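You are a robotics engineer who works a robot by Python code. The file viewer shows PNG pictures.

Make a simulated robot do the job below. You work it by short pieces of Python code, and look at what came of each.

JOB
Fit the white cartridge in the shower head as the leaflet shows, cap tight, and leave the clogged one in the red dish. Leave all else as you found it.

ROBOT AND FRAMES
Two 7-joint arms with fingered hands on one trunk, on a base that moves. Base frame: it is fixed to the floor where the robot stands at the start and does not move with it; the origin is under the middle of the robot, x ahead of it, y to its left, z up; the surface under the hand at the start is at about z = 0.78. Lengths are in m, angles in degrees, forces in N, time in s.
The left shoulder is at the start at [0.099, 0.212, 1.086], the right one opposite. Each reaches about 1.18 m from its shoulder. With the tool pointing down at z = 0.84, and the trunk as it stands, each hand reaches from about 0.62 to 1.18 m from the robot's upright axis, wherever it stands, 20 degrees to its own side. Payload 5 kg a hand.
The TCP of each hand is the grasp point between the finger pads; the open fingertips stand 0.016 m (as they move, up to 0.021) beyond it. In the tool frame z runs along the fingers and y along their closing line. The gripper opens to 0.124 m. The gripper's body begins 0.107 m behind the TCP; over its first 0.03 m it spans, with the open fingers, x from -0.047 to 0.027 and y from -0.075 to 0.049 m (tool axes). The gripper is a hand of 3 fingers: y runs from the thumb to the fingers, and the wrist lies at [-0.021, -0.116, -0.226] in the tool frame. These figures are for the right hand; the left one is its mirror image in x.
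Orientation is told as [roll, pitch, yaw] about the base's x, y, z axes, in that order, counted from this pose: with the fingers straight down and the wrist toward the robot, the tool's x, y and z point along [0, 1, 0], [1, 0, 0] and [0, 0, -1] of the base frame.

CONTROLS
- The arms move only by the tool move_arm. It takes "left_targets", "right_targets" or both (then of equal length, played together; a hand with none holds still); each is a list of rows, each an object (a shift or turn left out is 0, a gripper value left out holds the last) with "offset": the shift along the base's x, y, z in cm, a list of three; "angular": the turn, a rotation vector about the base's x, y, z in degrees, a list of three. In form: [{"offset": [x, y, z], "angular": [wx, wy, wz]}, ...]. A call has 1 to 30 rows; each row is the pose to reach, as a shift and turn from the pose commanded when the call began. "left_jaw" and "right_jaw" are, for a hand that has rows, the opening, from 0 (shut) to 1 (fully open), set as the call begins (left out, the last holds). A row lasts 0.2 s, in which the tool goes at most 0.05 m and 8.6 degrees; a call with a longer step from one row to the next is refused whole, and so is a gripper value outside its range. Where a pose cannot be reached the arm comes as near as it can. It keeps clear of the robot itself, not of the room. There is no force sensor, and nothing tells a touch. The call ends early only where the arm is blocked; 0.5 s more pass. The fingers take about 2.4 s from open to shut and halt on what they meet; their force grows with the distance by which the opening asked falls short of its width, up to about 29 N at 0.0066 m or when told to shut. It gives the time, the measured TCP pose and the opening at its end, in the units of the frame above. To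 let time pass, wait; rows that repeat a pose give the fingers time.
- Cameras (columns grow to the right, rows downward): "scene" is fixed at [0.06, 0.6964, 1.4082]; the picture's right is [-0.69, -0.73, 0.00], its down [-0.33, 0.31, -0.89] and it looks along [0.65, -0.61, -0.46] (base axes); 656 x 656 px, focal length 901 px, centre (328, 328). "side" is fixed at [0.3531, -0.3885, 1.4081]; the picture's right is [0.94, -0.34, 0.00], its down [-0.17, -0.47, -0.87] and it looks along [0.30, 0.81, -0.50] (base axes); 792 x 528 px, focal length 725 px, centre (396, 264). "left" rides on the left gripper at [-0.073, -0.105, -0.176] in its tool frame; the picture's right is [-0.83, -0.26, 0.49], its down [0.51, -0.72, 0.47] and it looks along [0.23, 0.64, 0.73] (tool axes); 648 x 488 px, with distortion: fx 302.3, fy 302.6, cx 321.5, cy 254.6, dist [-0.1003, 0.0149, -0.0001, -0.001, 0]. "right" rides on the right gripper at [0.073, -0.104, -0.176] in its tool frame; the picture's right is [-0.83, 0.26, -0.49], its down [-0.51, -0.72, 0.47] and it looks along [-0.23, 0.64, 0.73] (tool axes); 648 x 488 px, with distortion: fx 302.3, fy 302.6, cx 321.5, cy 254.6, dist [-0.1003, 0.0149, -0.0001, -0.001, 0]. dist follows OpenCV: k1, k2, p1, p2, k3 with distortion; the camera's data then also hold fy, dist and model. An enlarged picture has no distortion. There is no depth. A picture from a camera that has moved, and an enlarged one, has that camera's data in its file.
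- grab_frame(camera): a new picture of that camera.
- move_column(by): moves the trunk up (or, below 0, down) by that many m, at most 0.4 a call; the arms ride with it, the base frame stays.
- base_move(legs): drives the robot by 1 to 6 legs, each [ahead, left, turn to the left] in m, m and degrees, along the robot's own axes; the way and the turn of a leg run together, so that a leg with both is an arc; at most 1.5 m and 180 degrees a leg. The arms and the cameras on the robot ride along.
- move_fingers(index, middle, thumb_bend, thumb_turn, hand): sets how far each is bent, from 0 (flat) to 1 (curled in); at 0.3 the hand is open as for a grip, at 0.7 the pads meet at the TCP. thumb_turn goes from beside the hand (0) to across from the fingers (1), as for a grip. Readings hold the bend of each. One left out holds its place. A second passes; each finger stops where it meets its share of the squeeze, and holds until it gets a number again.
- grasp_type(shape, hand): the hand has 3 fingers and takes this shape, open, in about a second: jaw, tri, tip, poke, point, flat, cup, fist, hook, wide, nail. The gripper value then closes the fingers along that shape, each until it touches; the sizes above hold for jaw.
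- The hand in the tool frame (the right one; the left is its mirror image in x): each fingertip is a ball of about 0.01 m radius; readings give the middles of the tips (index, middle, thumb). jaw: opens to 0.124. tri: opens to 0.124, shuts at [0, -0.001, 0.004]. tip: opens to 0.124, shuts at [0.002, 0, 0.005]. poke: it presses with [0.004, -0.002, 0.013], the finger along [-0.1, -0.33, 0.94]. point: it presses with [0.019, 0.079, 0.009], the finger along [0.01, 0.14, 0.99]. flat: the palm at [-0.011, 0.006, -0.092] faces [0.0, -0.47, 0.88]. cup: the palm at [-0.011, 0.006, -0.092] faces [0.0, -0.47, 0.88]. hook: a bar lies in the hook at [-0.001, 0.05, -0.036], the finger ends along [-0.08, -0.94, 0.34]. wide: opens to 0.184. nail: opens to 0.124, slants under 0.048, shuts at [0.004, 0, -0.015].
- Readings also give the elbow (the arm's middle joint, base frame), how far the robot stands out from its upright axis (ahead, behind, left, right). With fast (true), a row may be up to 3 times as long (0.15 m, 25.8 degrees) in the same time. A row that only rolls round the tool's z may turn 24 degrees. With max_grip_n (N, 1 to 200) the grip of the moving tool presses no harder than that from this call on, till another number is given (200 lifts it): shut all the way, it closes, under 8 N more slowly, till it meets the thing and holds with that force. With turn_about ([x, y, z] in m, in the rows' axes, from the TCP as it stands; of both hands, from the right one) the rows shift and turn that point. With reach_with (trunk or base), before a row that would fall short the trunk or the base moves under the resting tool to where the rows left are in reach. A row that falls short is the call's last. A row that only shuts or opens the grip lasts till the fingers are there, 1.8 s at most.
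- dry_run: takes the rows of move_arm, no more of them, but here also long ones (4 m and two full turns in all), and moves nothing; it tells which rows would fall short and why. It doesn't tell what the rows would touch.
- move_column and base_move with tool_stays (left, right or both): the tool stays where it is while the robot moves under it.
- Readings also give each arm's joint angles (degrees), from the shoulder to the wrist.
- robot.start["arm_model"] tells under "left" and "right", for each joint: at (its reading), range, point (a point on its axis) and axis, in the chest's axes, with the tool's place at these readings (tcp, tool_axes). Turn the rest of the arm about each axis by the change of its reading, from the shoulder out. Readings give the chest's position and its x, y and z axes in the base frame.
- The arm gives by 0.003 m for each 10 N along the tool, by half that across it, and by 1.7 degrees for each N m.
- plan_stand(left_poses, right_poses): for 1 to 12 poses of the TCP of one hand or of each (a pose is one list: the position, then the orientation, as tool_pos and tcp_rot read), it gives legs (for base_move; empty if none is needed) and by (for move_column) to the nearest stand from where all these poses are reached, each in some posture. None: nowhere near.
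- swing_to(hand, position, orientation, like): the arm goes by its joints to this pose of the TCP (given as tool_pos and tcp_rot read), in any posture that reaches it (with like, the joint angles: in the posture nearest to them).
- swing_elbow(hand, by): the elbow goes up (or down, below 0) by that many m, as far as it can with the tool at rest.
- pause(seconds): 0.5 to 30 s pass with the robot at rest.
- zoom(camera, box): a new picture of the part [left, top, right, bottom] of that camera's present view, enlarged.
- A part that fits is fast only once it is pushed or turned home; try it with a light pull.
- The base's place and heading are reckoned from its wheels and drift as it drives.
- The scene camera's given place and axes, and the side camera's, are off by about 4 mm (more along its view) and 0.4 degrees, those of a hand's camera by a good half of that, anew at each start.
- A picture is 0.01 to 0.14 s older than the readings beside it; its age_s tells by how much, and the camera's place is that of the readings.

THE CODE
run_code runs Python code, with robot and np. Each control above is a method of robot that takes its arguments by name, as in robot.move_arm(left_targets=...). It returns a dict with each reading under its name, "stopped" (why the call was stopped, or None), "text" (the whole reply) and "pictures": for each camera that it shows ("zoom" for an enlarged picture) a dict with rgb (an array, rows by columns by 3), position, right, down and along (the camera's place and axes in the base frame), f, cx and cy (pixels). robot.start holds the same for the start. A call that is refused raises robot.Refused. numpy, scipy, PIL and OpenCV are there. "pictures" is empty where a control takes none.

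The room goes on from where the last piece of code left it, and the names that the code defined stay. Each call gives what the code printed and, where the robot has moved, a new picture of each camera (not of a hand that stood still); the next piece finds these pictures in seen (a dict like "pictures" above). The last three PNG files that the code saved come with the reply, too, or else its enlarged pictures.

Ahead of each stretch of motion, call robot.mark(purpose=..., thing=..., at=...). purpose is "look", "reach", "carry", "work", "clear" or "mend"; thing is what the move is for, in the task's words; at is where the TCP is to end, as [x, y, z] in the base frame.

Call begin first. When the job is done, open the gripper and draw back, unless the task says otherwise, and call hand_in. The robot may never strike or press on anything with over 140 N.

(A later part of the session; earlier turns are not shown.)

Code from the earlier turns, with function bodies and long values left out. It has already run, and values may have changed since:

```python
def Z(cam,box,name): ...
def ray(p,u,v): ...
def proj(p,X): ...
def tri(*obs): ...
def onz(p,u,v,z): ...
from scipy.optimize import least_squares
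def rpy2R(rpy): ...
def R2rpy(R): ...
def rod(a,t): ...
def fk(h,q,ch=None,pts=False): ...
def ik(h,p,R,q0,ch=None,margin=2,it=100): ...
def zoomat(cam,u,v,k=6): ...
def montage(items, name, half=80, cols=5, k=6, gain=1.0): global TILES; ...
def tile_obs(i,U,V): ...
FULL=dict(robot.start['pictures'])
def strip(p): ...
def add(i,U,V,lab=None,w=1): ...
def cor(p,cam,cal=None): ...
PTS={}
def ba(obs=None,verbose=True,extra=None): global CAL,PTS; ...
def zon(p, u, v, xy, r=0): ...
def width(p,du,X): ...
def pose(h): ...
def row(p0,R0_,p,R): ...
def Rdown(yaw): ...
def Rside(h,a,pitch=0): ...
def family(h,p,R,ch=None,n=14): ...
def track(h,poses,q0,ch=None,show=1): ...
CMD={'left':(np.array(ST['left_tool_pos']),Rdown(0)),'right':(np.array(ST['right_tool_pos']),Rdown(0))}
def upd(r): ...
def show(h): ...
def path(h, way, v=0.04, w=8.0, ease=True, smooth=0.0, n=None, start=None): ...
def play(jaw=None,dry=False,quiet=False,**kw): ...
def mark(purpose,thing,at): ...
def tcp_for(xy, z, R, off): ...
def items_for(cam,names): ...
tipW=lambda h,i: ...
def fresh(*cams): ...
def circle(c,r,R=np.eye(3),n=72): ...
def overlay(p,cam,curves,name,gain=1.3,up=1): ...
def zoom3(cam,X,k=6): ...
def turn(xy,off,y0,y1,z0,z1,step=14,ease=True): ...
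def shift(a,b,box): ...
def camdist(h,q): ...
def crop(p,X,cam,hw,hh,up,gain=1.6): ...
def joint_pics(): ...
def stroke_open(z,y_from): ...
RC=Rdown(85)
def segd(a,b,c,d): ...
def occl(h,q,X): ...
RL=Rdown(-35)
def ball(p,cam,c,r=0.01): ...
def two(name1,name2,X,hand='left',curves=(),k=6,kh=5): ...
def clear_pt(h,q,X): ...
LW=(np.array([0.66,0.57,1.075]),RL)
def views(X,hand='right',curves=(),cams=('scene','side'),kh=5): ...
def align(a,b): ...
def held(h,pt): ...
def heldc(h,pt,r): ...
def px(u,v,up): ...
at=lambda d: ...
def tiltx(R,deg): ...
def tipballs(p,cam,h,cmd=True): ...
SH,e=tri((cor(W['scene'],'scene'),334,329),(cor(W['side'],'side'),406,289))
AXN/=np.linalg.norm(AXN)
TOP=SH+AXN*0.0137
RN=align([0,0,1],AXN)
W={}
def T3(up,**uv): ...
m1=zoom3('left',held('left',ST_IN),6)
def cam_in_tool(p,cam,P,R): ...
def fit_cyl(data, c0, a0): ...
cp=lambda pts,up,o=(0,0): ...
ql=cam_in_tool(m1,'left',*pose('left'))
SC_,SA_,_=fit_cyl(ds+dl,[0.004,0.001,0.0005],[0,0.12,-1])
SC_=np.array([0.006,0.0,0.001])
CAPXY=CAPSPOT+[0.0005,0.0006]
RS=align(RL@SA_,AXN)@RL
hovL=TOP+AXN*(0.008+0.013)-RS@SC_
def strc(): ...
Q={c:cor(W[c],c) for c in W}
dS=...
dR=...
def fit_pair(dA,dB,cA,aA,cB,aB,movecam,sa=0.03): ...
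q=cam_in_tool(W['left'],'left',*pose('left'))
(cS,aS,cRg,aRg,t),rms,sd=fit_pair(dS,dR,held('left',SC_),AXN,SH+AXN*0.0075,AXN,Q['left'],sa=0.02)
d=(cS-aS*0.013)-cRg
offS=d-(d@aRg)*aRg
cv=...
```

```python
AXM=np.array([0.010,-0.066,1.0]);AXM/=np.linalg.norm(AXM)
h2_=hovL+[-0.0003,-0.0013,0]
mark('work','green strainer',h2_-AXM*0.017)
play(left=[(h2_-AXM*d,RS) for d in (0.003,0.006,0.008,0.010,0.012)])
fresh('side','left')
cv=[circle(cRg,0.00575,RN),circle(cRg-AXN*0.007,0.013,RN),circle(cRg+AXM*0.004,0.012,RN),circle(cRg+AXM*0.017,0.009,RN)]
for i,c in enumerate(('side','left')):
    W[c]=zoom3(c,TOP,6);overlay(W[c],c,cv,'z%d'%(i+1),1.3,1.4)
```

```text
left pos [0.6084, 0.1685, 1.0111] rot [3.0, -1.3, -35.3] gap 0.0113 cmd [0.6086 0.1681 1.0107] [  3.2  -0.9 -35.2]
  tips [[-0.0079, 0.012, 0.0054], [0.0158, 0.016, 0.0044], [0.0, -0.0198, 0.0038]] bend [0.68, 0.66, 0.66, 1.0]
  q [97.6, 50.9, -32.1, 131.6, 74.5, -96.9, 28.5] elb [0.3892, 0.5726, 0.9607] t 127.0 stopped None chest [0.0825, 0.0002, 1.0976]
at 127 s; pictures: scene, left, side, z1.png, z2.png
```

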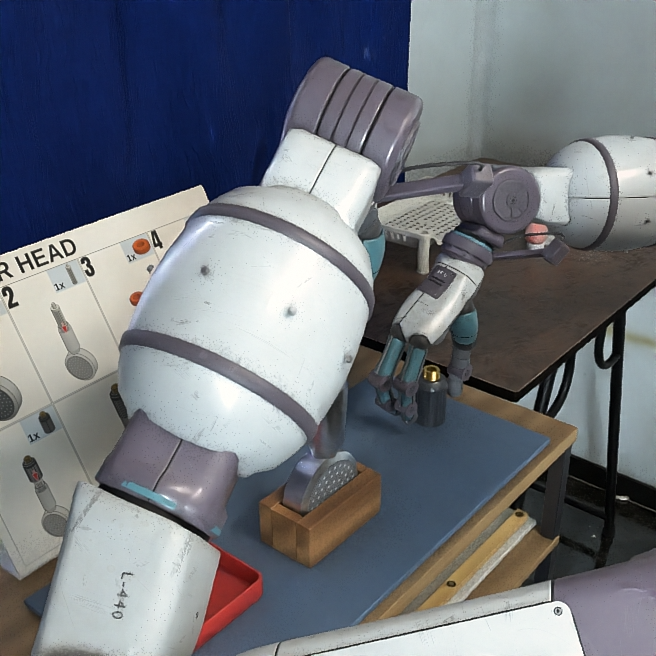

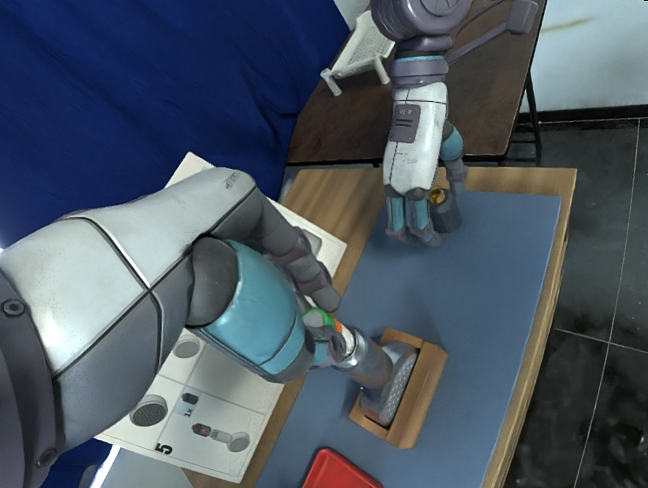

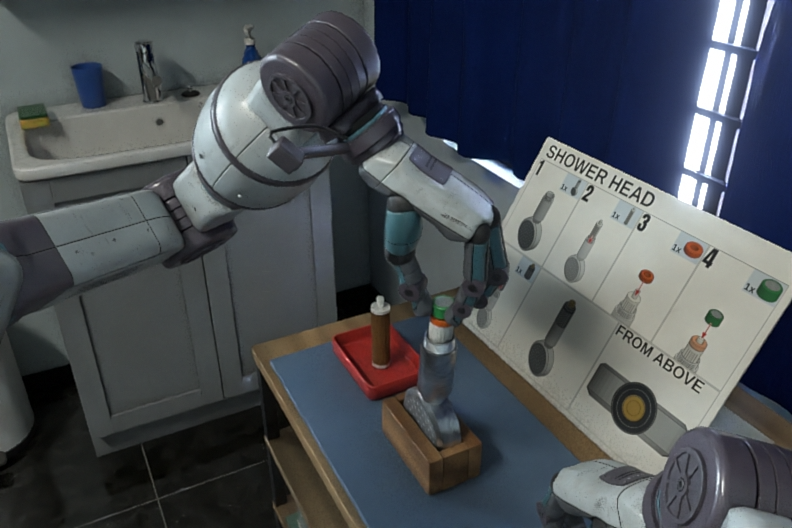

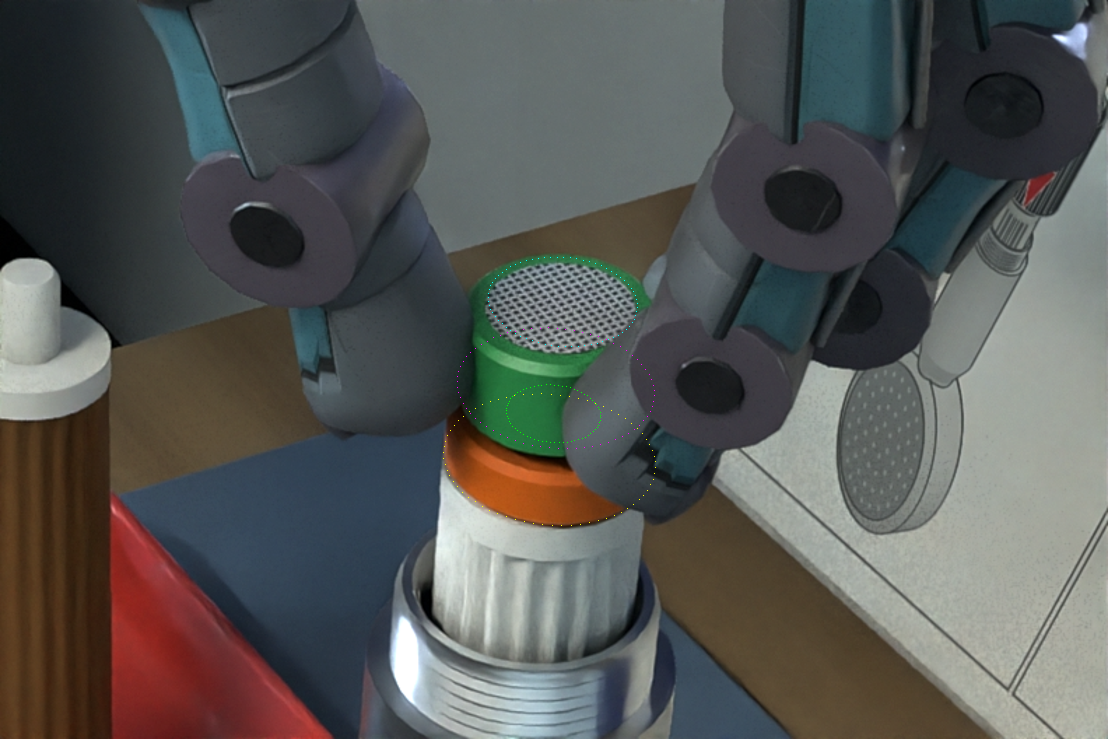

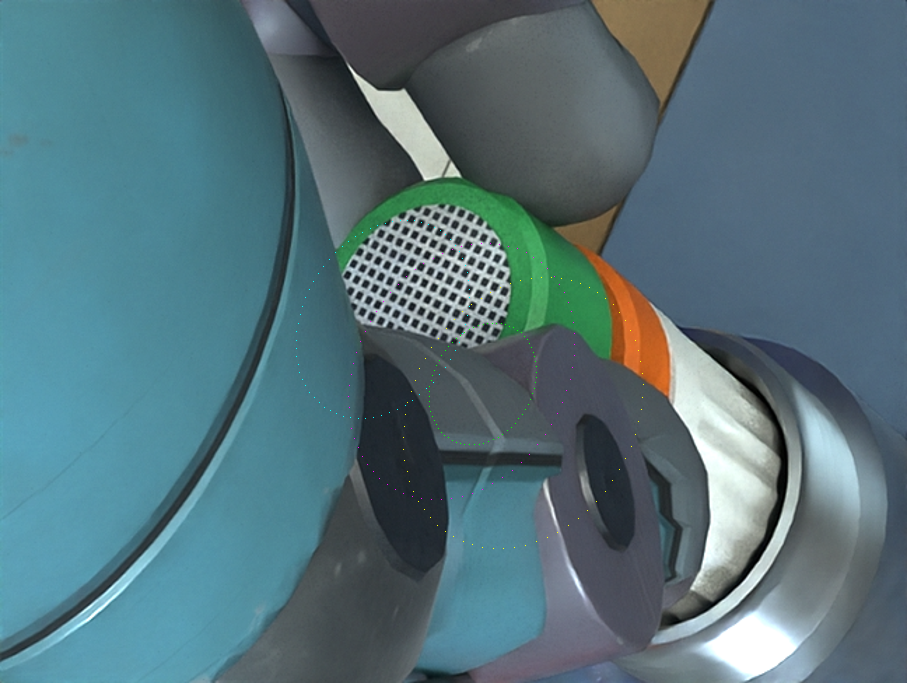

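```python
play(left=[(h2_-AXM*d,RS) for d in (0.014,0.016,0.0172)])
fresh('side','left')
cv=[circle(cRg-AXN*0.007,0.013,RN),circle(cRg,0.012,RN),circle(cRg+AXM*0.013,0.009,RN)]
for i,c in enumerate(('side','left')):
    W[c]=zoom3(c,TOP,6);overlay(W[c],c,cv if c=='side' else [],'z%d'%(i+1),1.3,1.4)
```

```text
left pos [0.6085, 0.1693, 1.007] rot [3.0, -1.3, -35.3] gap 0.0113 cmd [0.6085 0.1684 1.0055] [  3.2  -0.9 -35.2]
  tips [[-0.0079, 0.012, 0.0054], [0.0158, 0.016, 0.0044], [0.0, -0.0198, 0.0038]] bend [0.68, 0.66, 0.66, 1.0]
  q [97.0, 51.2, -32.1, 131.8, 74.2, -96.6, 28.4] elb [0.3893, 0.5725, 0.9586] t 127.8 stopped None chest [0.0821, -0.0001, 1.0977]
at 128 s; pictures: scene, left, side, z1.png, z2.png
```

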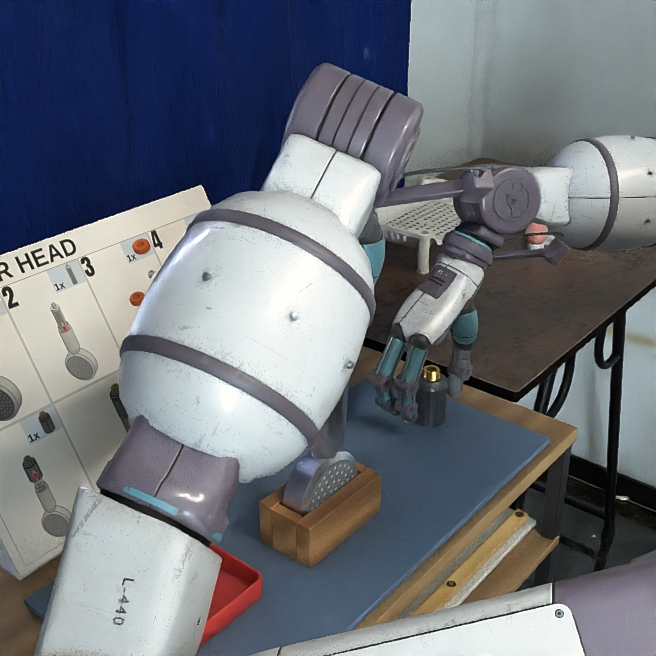

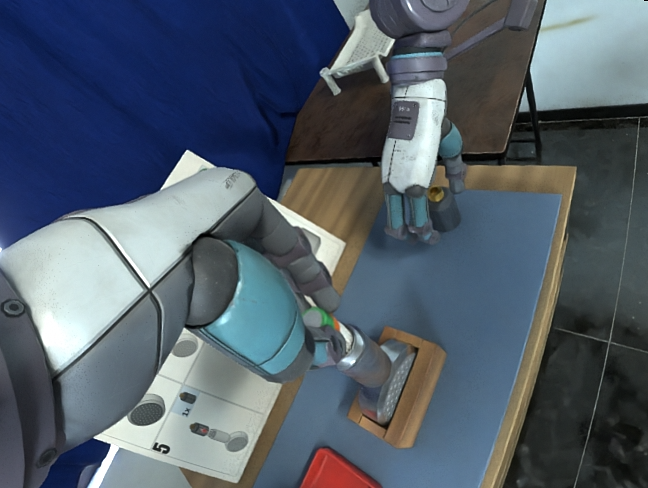

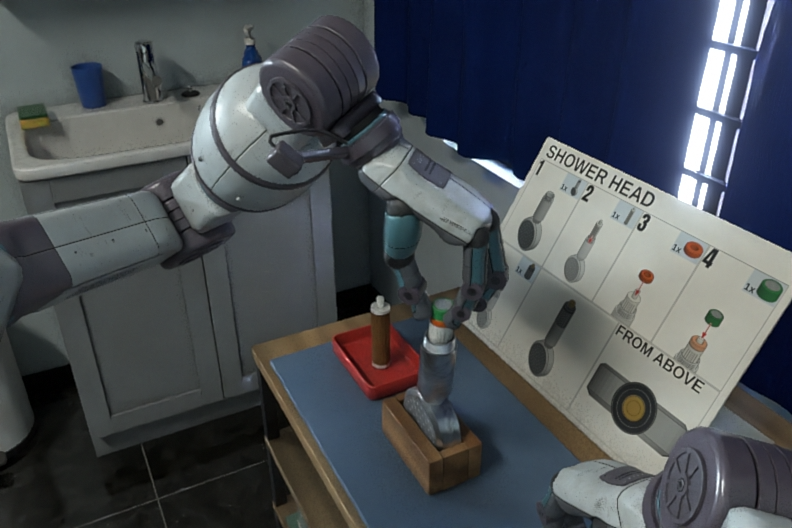

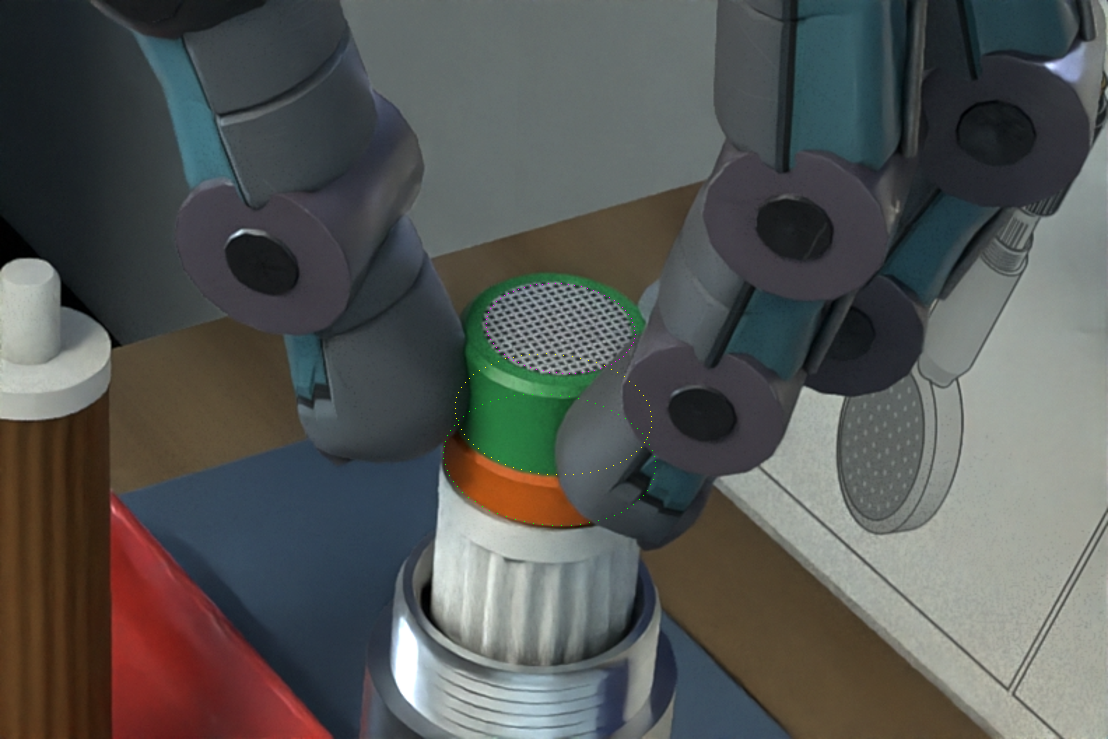

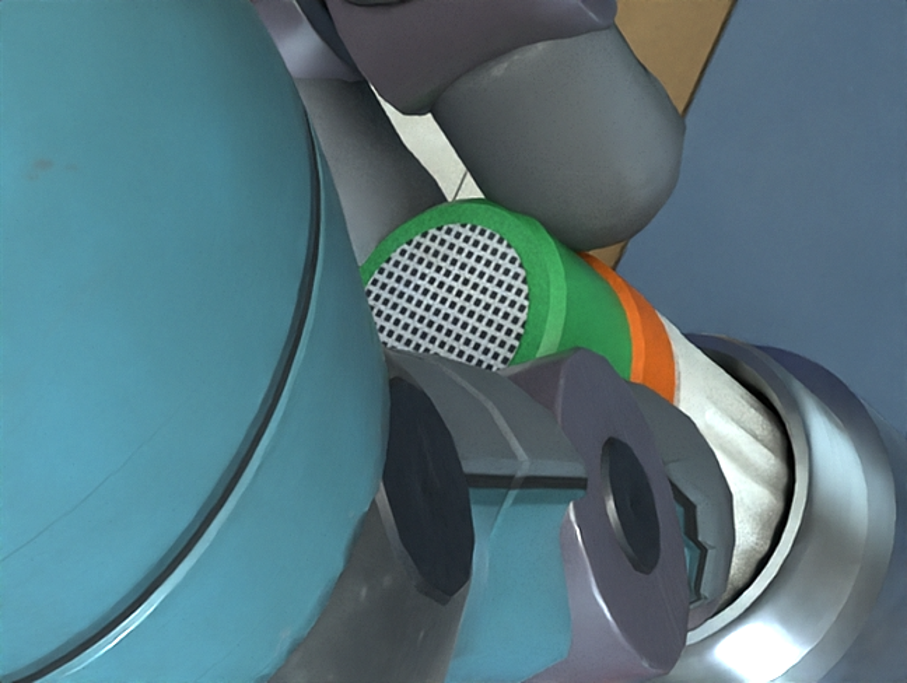

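```python
pl,_=CMD['left']
mark('clear','green strainer',LW[0])
play(left=[(pl+[0,0,0.001],RS)]*3,jaw=0.42,quiet=True)
up=[(pl+[0,0,dz],RS) for dz in (0.008,0.022)]
psl=up+path('left',[(pl+[0.002,0.012,0.052],RL),LW],start=up[-1],smooth=0.4,v=0.042)
play(left=psl,right=[CMD['right']],jaw={'right':0.0},max_grip_n=7)
fresh()
X=np.array([0.611,0.179,0.975])
for i,c in enumerate(('scene','side')):
    W[c]=zoom3(c,X,6);overlay(W[c],c,[],'z%d'%(i+1),1.3,1.4)
cc=[circle(np.r_[CAPXY,0.7885],0.0203),circle(np.r_[CAPXY,0.8597],0.0101)]
overlay(zoom3('scene',np.r_[CAPXY,0.825]),'scene',cc,'z3',1.5,1.2)
```

```text
left pos [0.6583, 0.5709, 1.075] rot [-0.1, 0.1, -34.9] gap 0.0477 cmd [0.66  0.57  1.075] [  0.   0. -35.]
  tips [[-0.0078, 0.0358, 0.0051], [0.0161, 0.036, 0.0046], [-0.0009, -0.0372, 0.0039]] bend [0.53, 0.53, 0.54, 1.0]
  q [87.0, 73.8, -12.3, 92.9, 95.1, -95.5, -20.5] elb [0.2291, 0.6699, 1.0255] t 136.9 stopped None chest [0.0832, -0.0007, 1.0989]
right pos [0.664, -0.0413, 0.8206] rot [0.0, 0.2, 85.0] gap 0.0328 cmd [ 0.6636 -0.0432  0.8205] [ 0.  0. 85.]
  tips [[0.0095, 0.0252, 0.0054], [-0.0162, 0.0237, 0.0036], [-0.0007, -0.0282, 0.0039]] bend [0.6, 0.6, 0.59, 1.0]
  q [114.5, 46.8, -80.3, 111.0, 97.9, -59.9, -25.3] elb [0.4476, -0.5375, 1.0192] t 136.9 stopped None chest [0.0832, -0.0007, 1.0989]
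at 137 s; pictures: scene, right, left, side, z1.png, z2.png, z3.png
```

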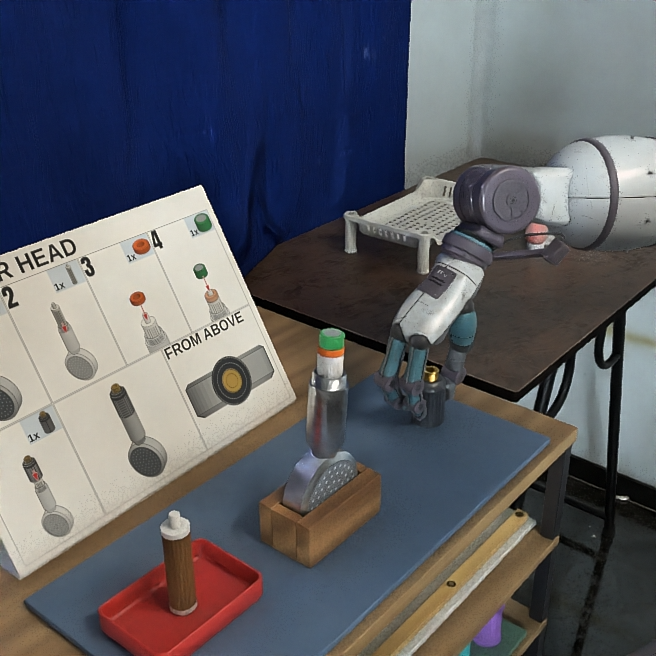

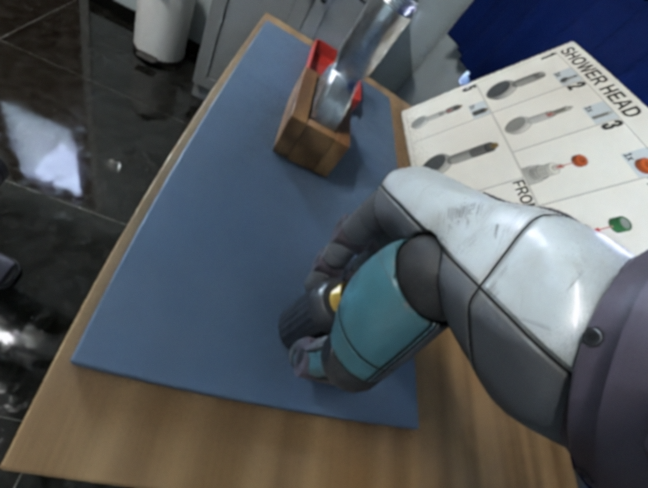

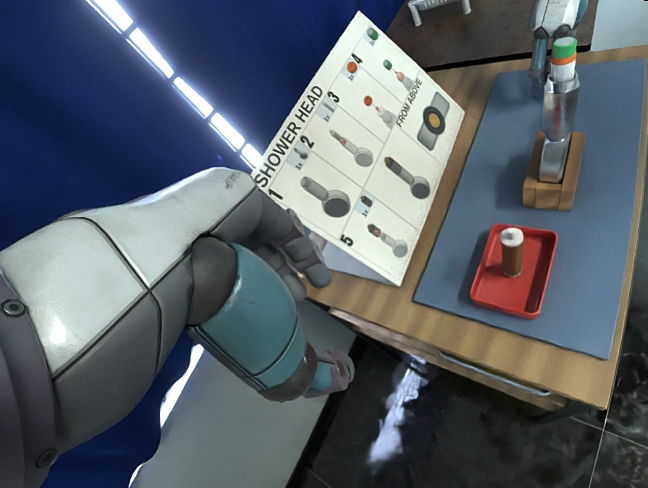

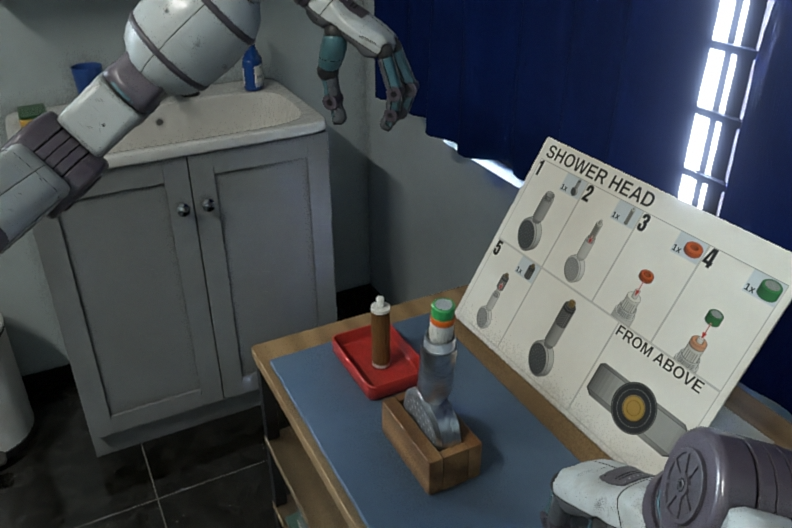

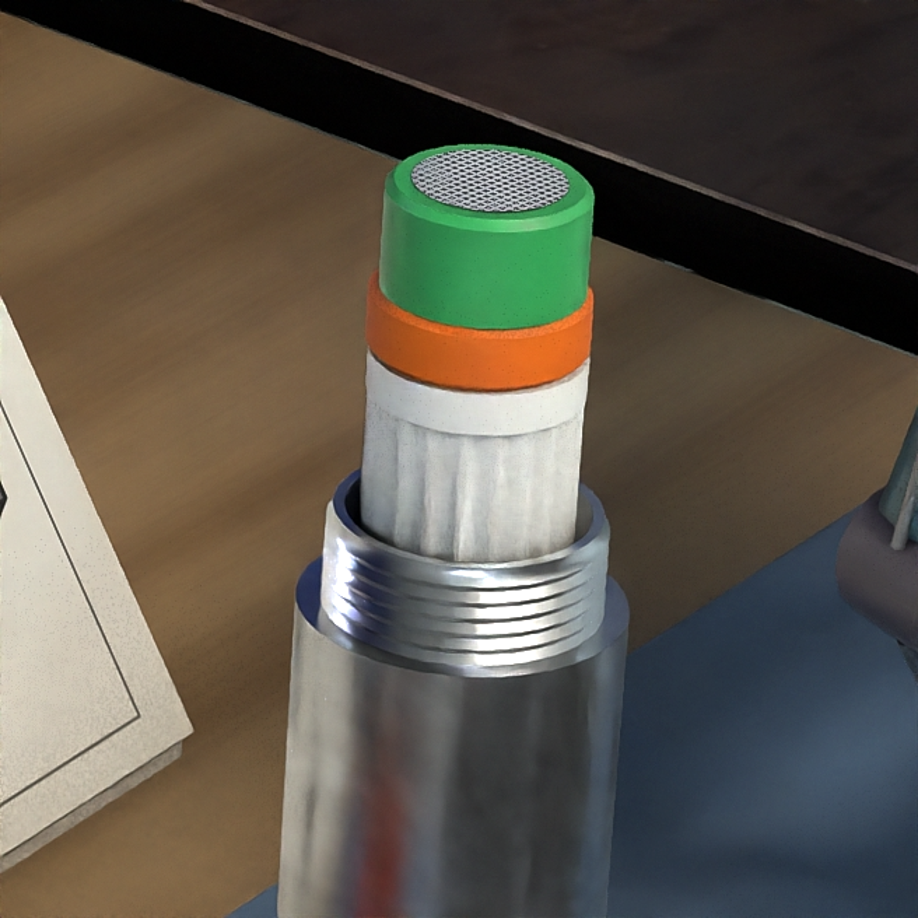

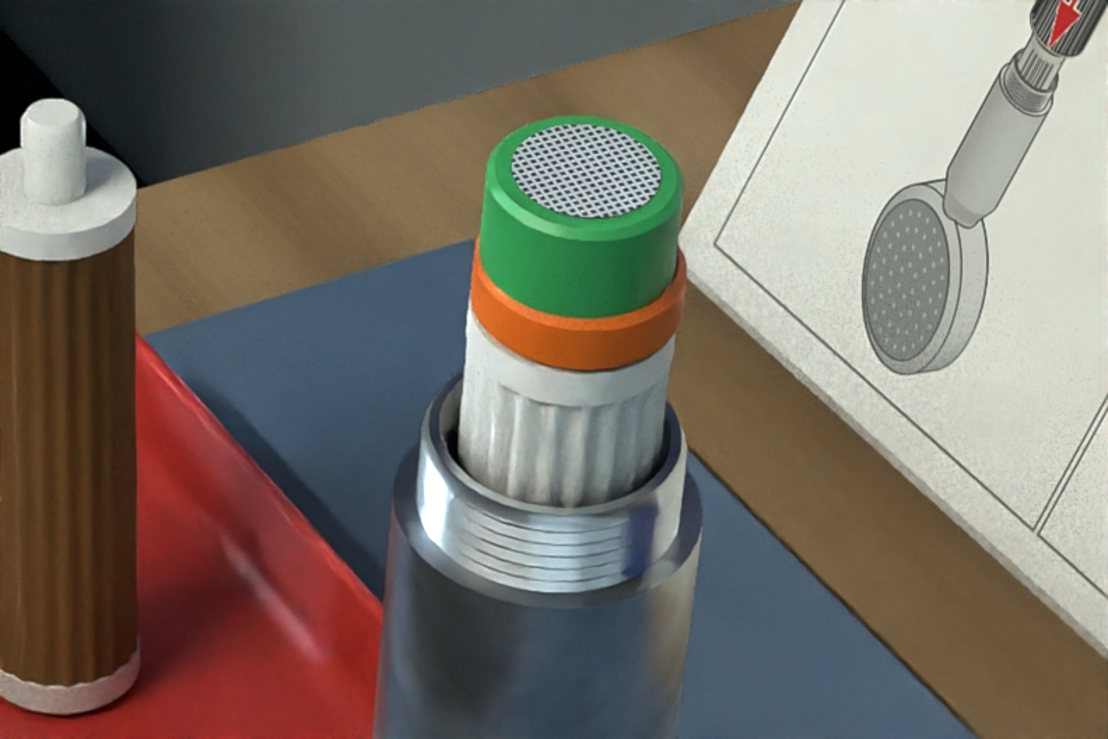

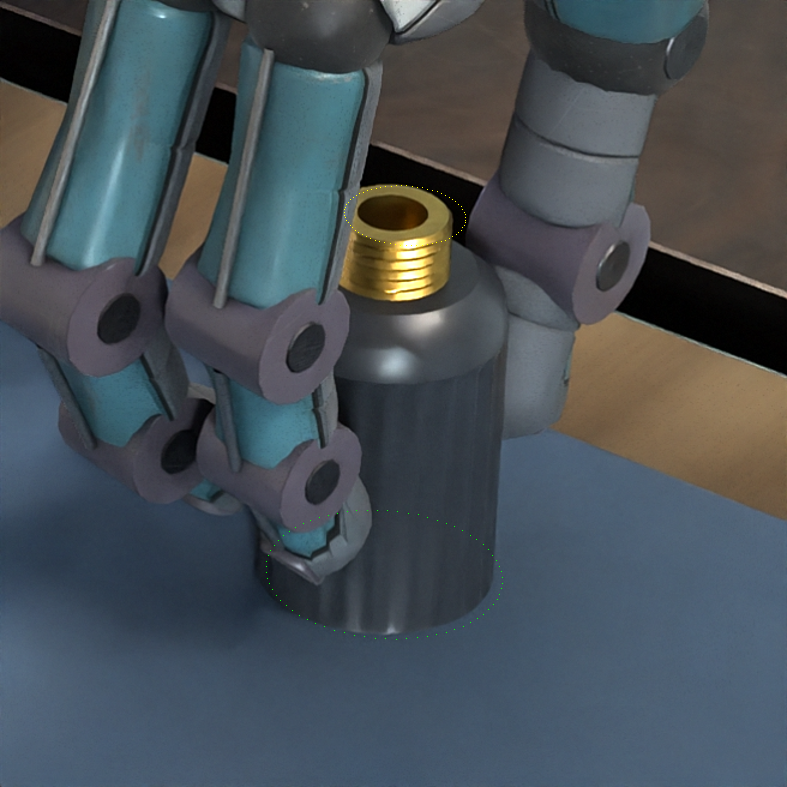

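```python
Q={c:cor(W[c],c) for c in ('scene','side')}
G2,e=T3(1.4,scene=(491,180),side=(586,171));print('strainer top',G2,e)
NK3,e=T3(1.4,scene=(467,512),side=(553,441));print('neck',NK3,e)
def axis_from(l1,l2,up):
    ns=[]
    for c,l in(('scene',l1),('side',l2)):
        ns.append(np.cross(ray(Q[c],*px(*l[0],up))[1],ray(Q[c],*px(*l[1],up))[1]))
    a=np.cross(*ns);a/=np.linalg.norm(a);return a*np.sign(a[2])
AXH=axis_from(((462,608),(443.5,918)),((546.5,512),(527,738)),1.4);print('handle axis',AXH,'stack',(G2-NK3)/np.linalg.norm(G2-NK3),np.linalg.norm(G2-NK3))
print('old stack height',np.linalg.norm(PTS['G']-[0.6109,0.1828,0.9670]))
pc,_=CMD['right']
CB=RC.T@(np.r_[CAPXY+[0.0008,0.0012],0.7885]-pc);print('cap foot in tool',CB)
def Rcap(yaw,a): return align([0,0,1],a)@Rdown(yaw)
AXH=np.array([0.006,-0.070,1.]);AXH/=np.linalg.norm(AXH)
Rh=Rcap(118,AXH)
hovC=NK3+AXH*0.051-Rh@CB
up=[(pc+[0,0,dz],RC) for dz in (0.005,0.02)]
ps=up+path('right',[(pc+[-0.003,0.01,0.11],Rdown(88)),(np.array([0.635,0.06,1.055]),Rdown(103)),(hovC+[0.002,-0.012,0.018],Rh),(hovC,Rh)],start=up[-1],smooth=0.5,v=0.038)
for p,R in ps: print(np.round(p+R@CB,3))
```

```text
strainer top [0.612  0.1729 1.0084] [0.0002, 0.0002]
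neck [0.6111 0.1771 0.9665] [0.0007, 0.0007]
handle axis [ 0.0067 -0.0808  0.9967] stack [ 0.021  -0.1001  0.9948] 0.042156802665038906
old stack height 0.042290960025407734
cap foot in tool [-0.0027  0.0003  0.032 ]
[ 0.666 -0.043  0.794]
[ 0.666 -0.043  0.808]
[ 0.666 -0.042  0.815]
[ 0.665 -0.04   0.836]
[ 0.664 -0.036  0.869]
[ 0.662 -0.028  0.903]
[ 0.657 -0.008  0.931]
[0.651 0.013 0.96 ]
[0.645 0.034 0.988]
[0.639 0.056 1.015]
[0.631 0.087 1.026]
[0.623 0.123 1.031]
[0.615 0.154 1.032]
[0.612 0.169 1.023]
[0.611 0.174 1.017]
at 137 s; pictures: none, as the robot has not moved
```

```python
AXH=np.array([0.007,-0.077,1.]);AXH/=np.linalg.norm(AXH)
Rh=Rcap(118,AXH);hovC=NK3+AXH*0.051-Rh@CB
ps=up+path('right',[(pc+[-0.003,0.01,0.11],Rdown(88)),(np.array([0.635,0.06,1.055]),Rdown(103)),(hovC+[0.002,-0.012,0.018],Rh),(hovC,Rh)],start=up[-1],smooth=0.5,v=0.038)
mark('carry','cap',hovC-AXH*0.056)
play(right=ps,max_grip_n=12)
fresh()
RH=align([0,0,1],AXH)
cc=[circle(NK3+AXH*0.051,0.0203,RH),circle(NK3+AXH*0.101,0.0203,RH),circle(NK3+AXH*0.122,0.0101,RH),circle(NK3,0.0163,RH)]
for i,c in enumerate(('scene','side','left')):
    W[c]=zoom3(c,NK3+AXH*0.058,{'scene':4.3,'side':4.2,'left':3.8}[c]);overlay(W[c],c,cc,'z%d'%(i+1),1.6,1.4)
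```

```text
right pos [0.6104, 0.1691, 1.0483] rot [-1.4, -4.1, 118.0] gap 0.029 cmd [0.6094 0.1692 1.0491] [ -1.7  -4.1 118.1]
  tips [[0.008, 0.0252, 0.0056], [-0.0149, 0.0247, 0.0049], [-0.0003, -0.028, 0.0042]] bend [0.6, 0.6, 0.6, 1.0]
  q [127.5, 19.0, -70.1, 95.8, 118.5, -77.1, -39.1] elb [0.5631, -0.3367, 1.1101] t 140.2 stopped None chest [0.0839, -0.0005, 1.0987]
at 140 s; pictures: scene, right, side, z1.png, z2.png, z3.png
```

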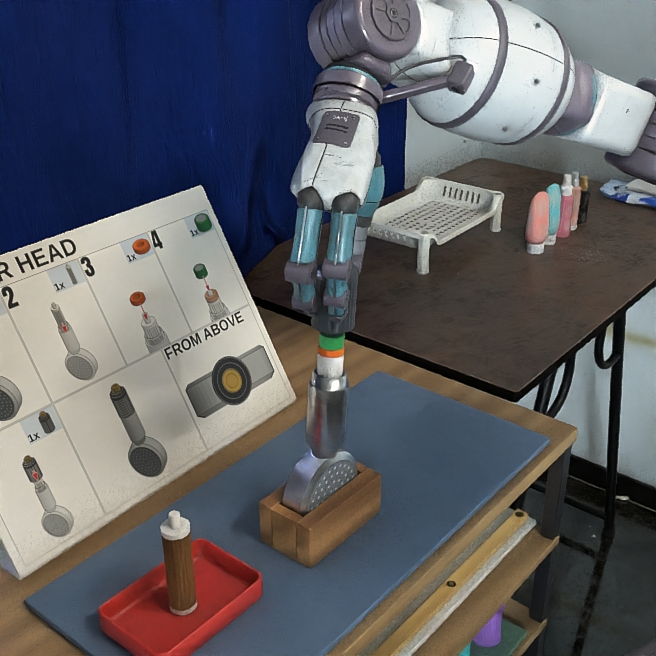

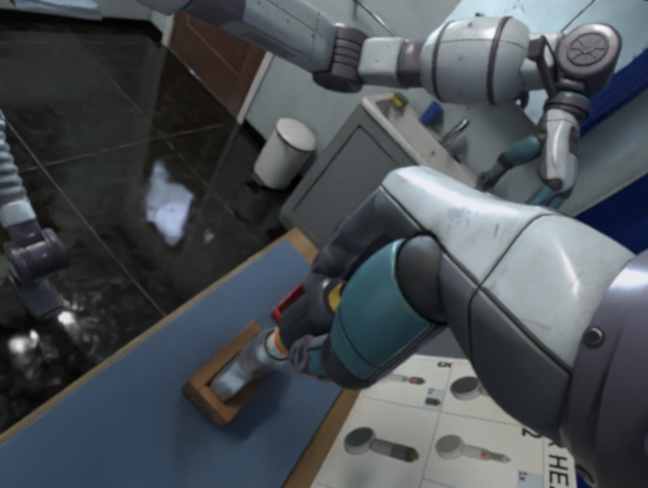

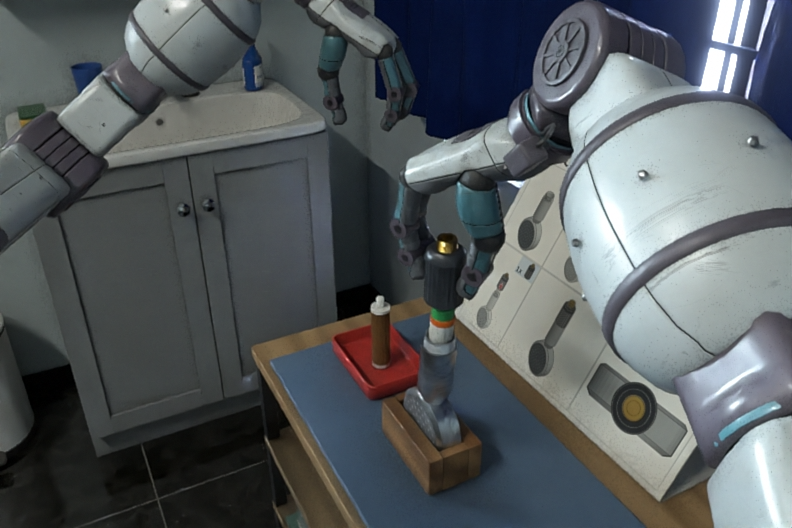

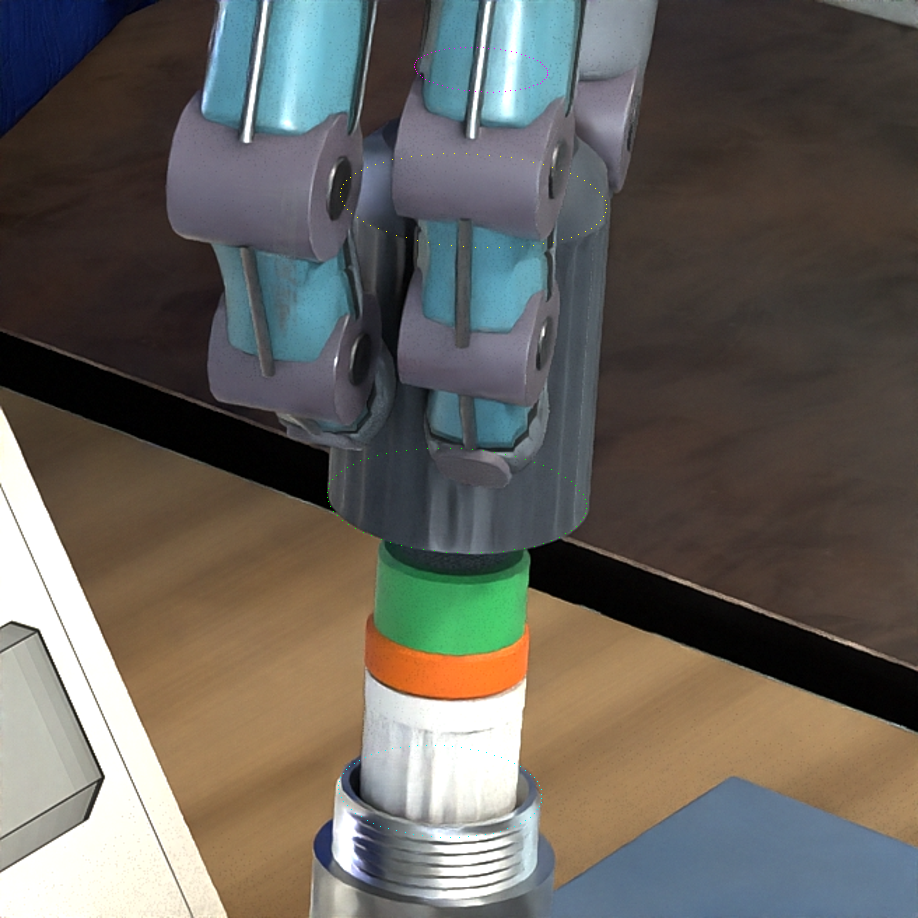

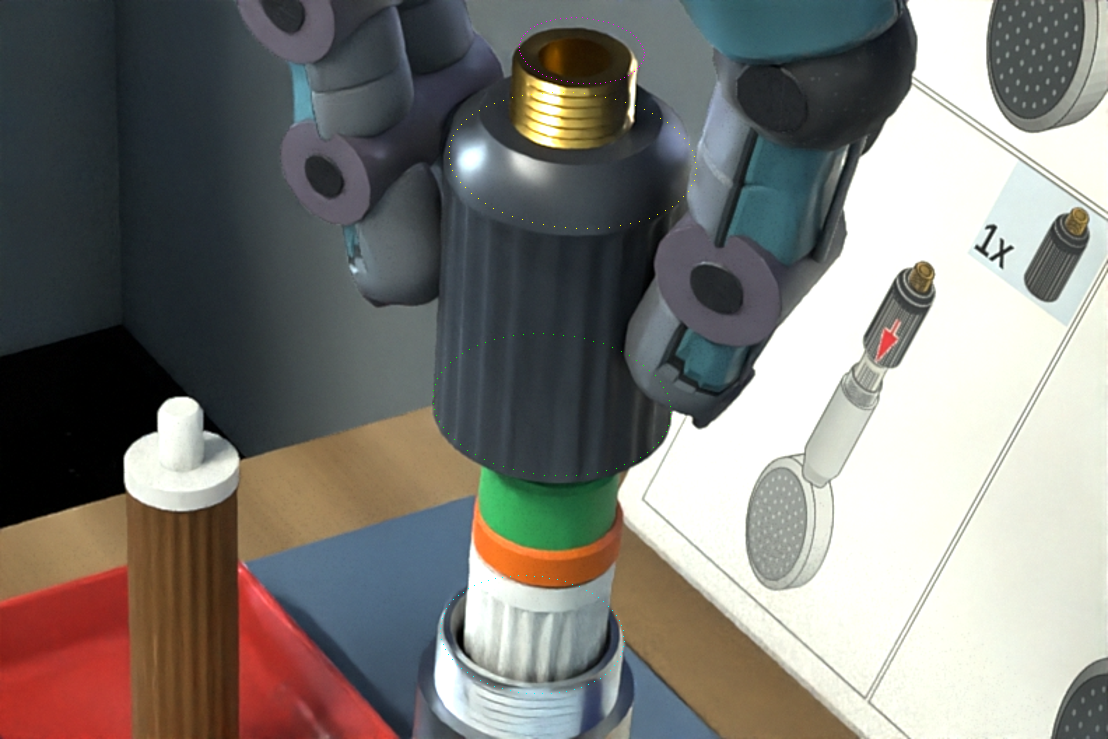

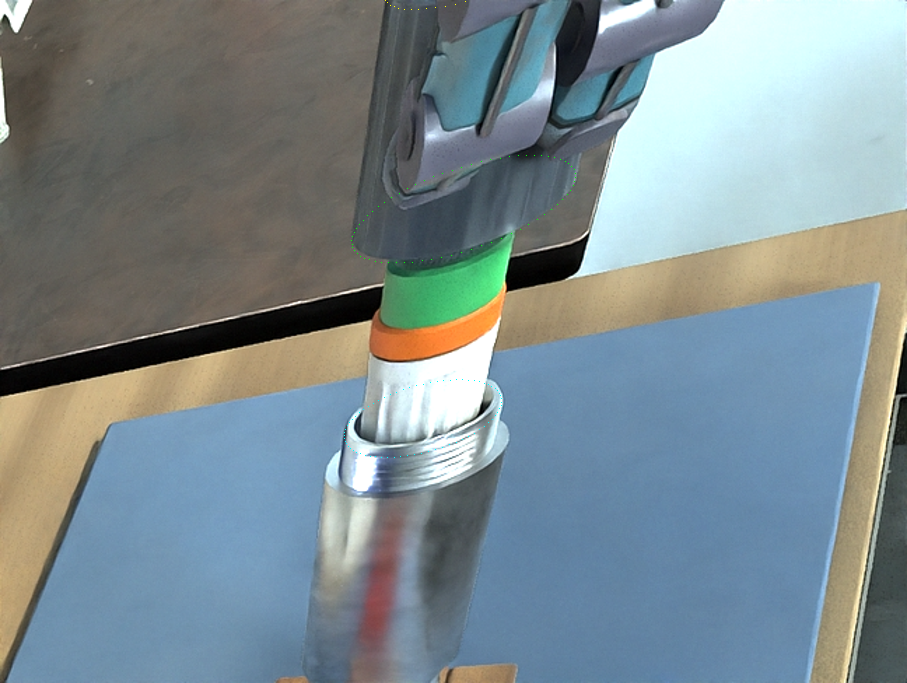

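```python
c1=hovC-AXH*0.0555
ps=path('right',[(hovC-AXH*0.046,Rh)],v=0.011)+[(hovC-AXH*d,Rh) for d in (0.050,0.053,0.0555)]
play(right=ps)
fresh()
cc=[circle(NK3-AXH*0.0045,0.0203,RH),circle(NK3+AXH*0.0455,0.0203,RH),circle(NK3-AXH*0.0105,0.019,RH)]
for i,c in enumerate(('scene','side')):
    W[c]=zoom3(c,NK3+AXH*0.01,6);overlay(W[c],c,cc,'z%d'%(i+1),1.6,1.3)
```

```text
right pos [0.6088, 0.1744, 0.9966] rot [-1.8, -4.4, 118.1] gap 0.0291 cmd [0.6091 0.1735 0.9938] [ -1.7  -4.1 118.1]
  tips [[0.0089, 0.0239, 0.0047], [-0.0151, 0.0242, 0.0048], [-0.0003, -0.0287, 0.003]] bend [0.6, 0.61, 0.6, 1.0]
  q [124.4, 19.7, -72.1, 97.9, 115.7, -74.1, -40.3] elb [0.5613, -0.3407, 1.0807] t 142.4 stopped None chest [0.0813, 0.0004, 1.0979]
at 142 s; pictures: scene, right, side, z1.png, z2.png
```

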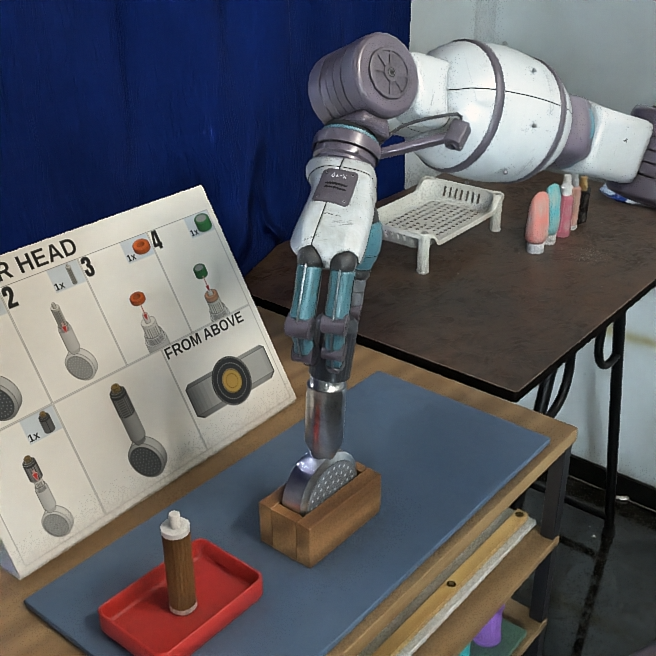

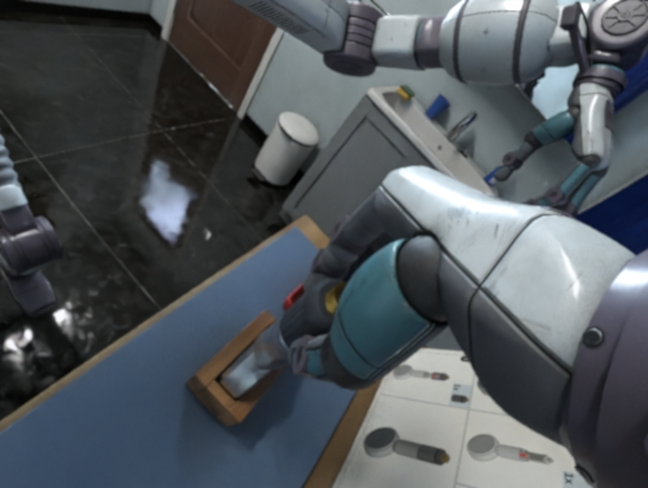

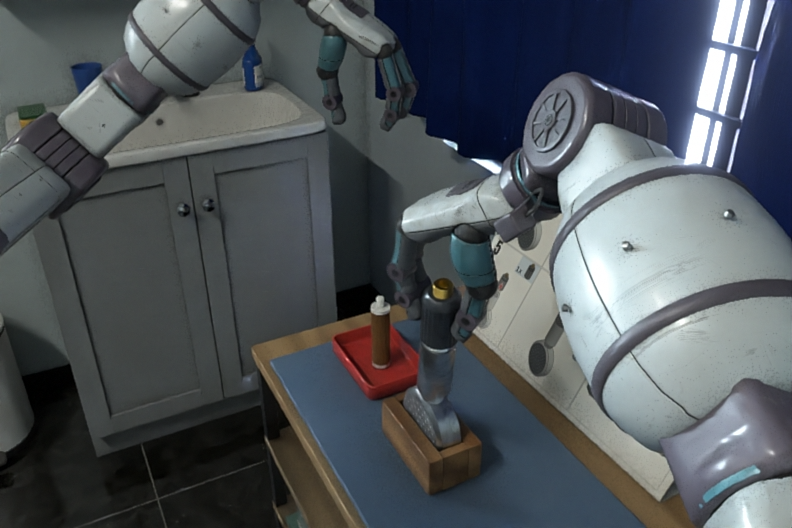

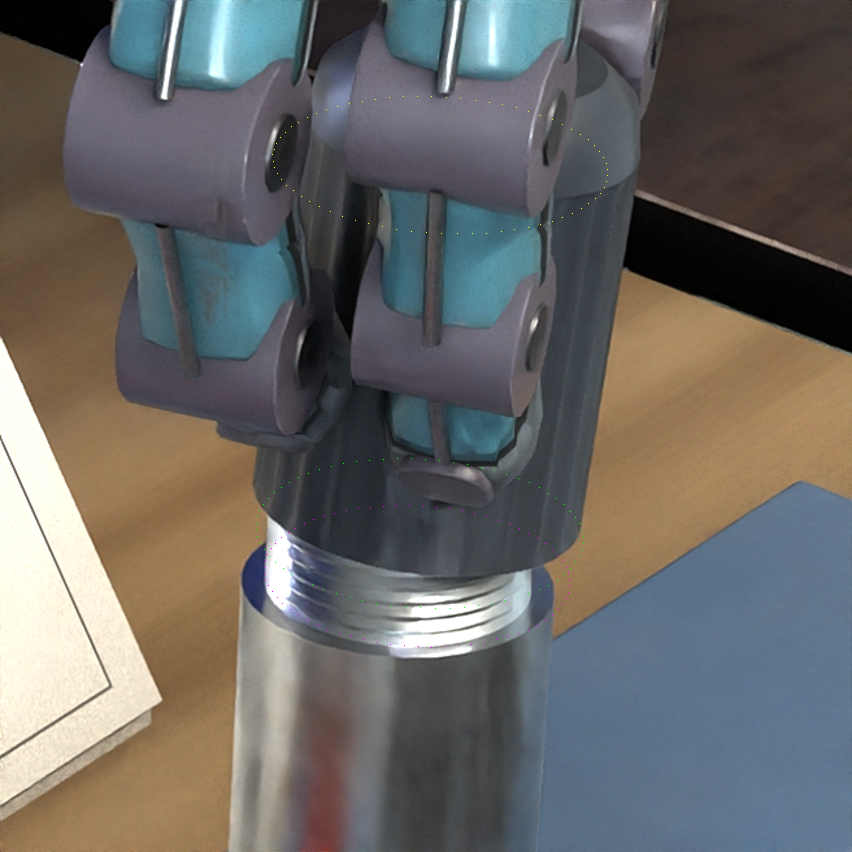

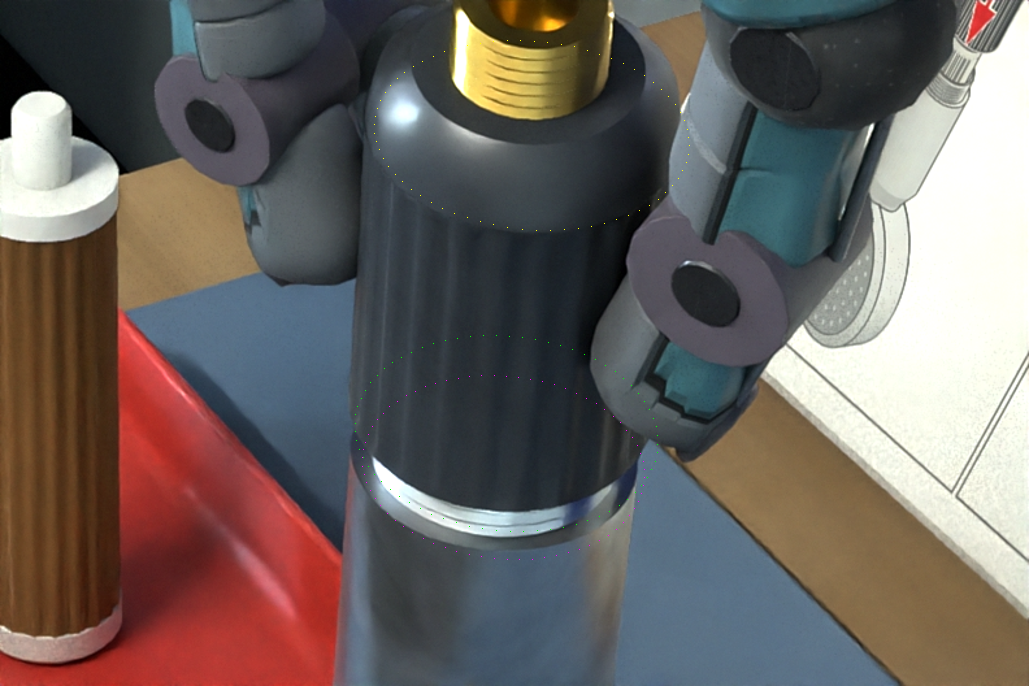

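```python
mark('mend','cap',c1+AXH*0.008)
play(right=[(c1+AXH*d,Rh) for d in (0.003,0.006,0.0085)])
fresh()
for i,c in enumerate(('scene','side','left')):
    W[c]=zoom3(c,NK3+AXH*0.012,6 if c!='left' else 5);overlay(W[c],c,[],'z%d'%(i+1),1.7,1.5)
```

```text
right pos [0.6098, 0.1726, 1.0023] rot [-1.8, -4.1, 118.0] gap 0.029 cmd [0.6091 0.1728 1.0023] [ -1.7  -4.1 118.1]
  tips [[0.0089, 0.0239, 0.0047], [-0.0159, 0.0237, 0.0047], [-0.0003, -0.0287, 0.003]] bend [0.6, 0.61, 0.6, 1.0]
  q [124.9, 19.7, -72.4, 97.5, 116.0, -74.3, -40.4] elb [0.5595, -0.3414, 1.0878] t 143.5 stopped None chest [0.0811, 0.0001, 1.0983]
at 143 s; pictures: scene, right, side, z1.png, z2.png, z3.png
```

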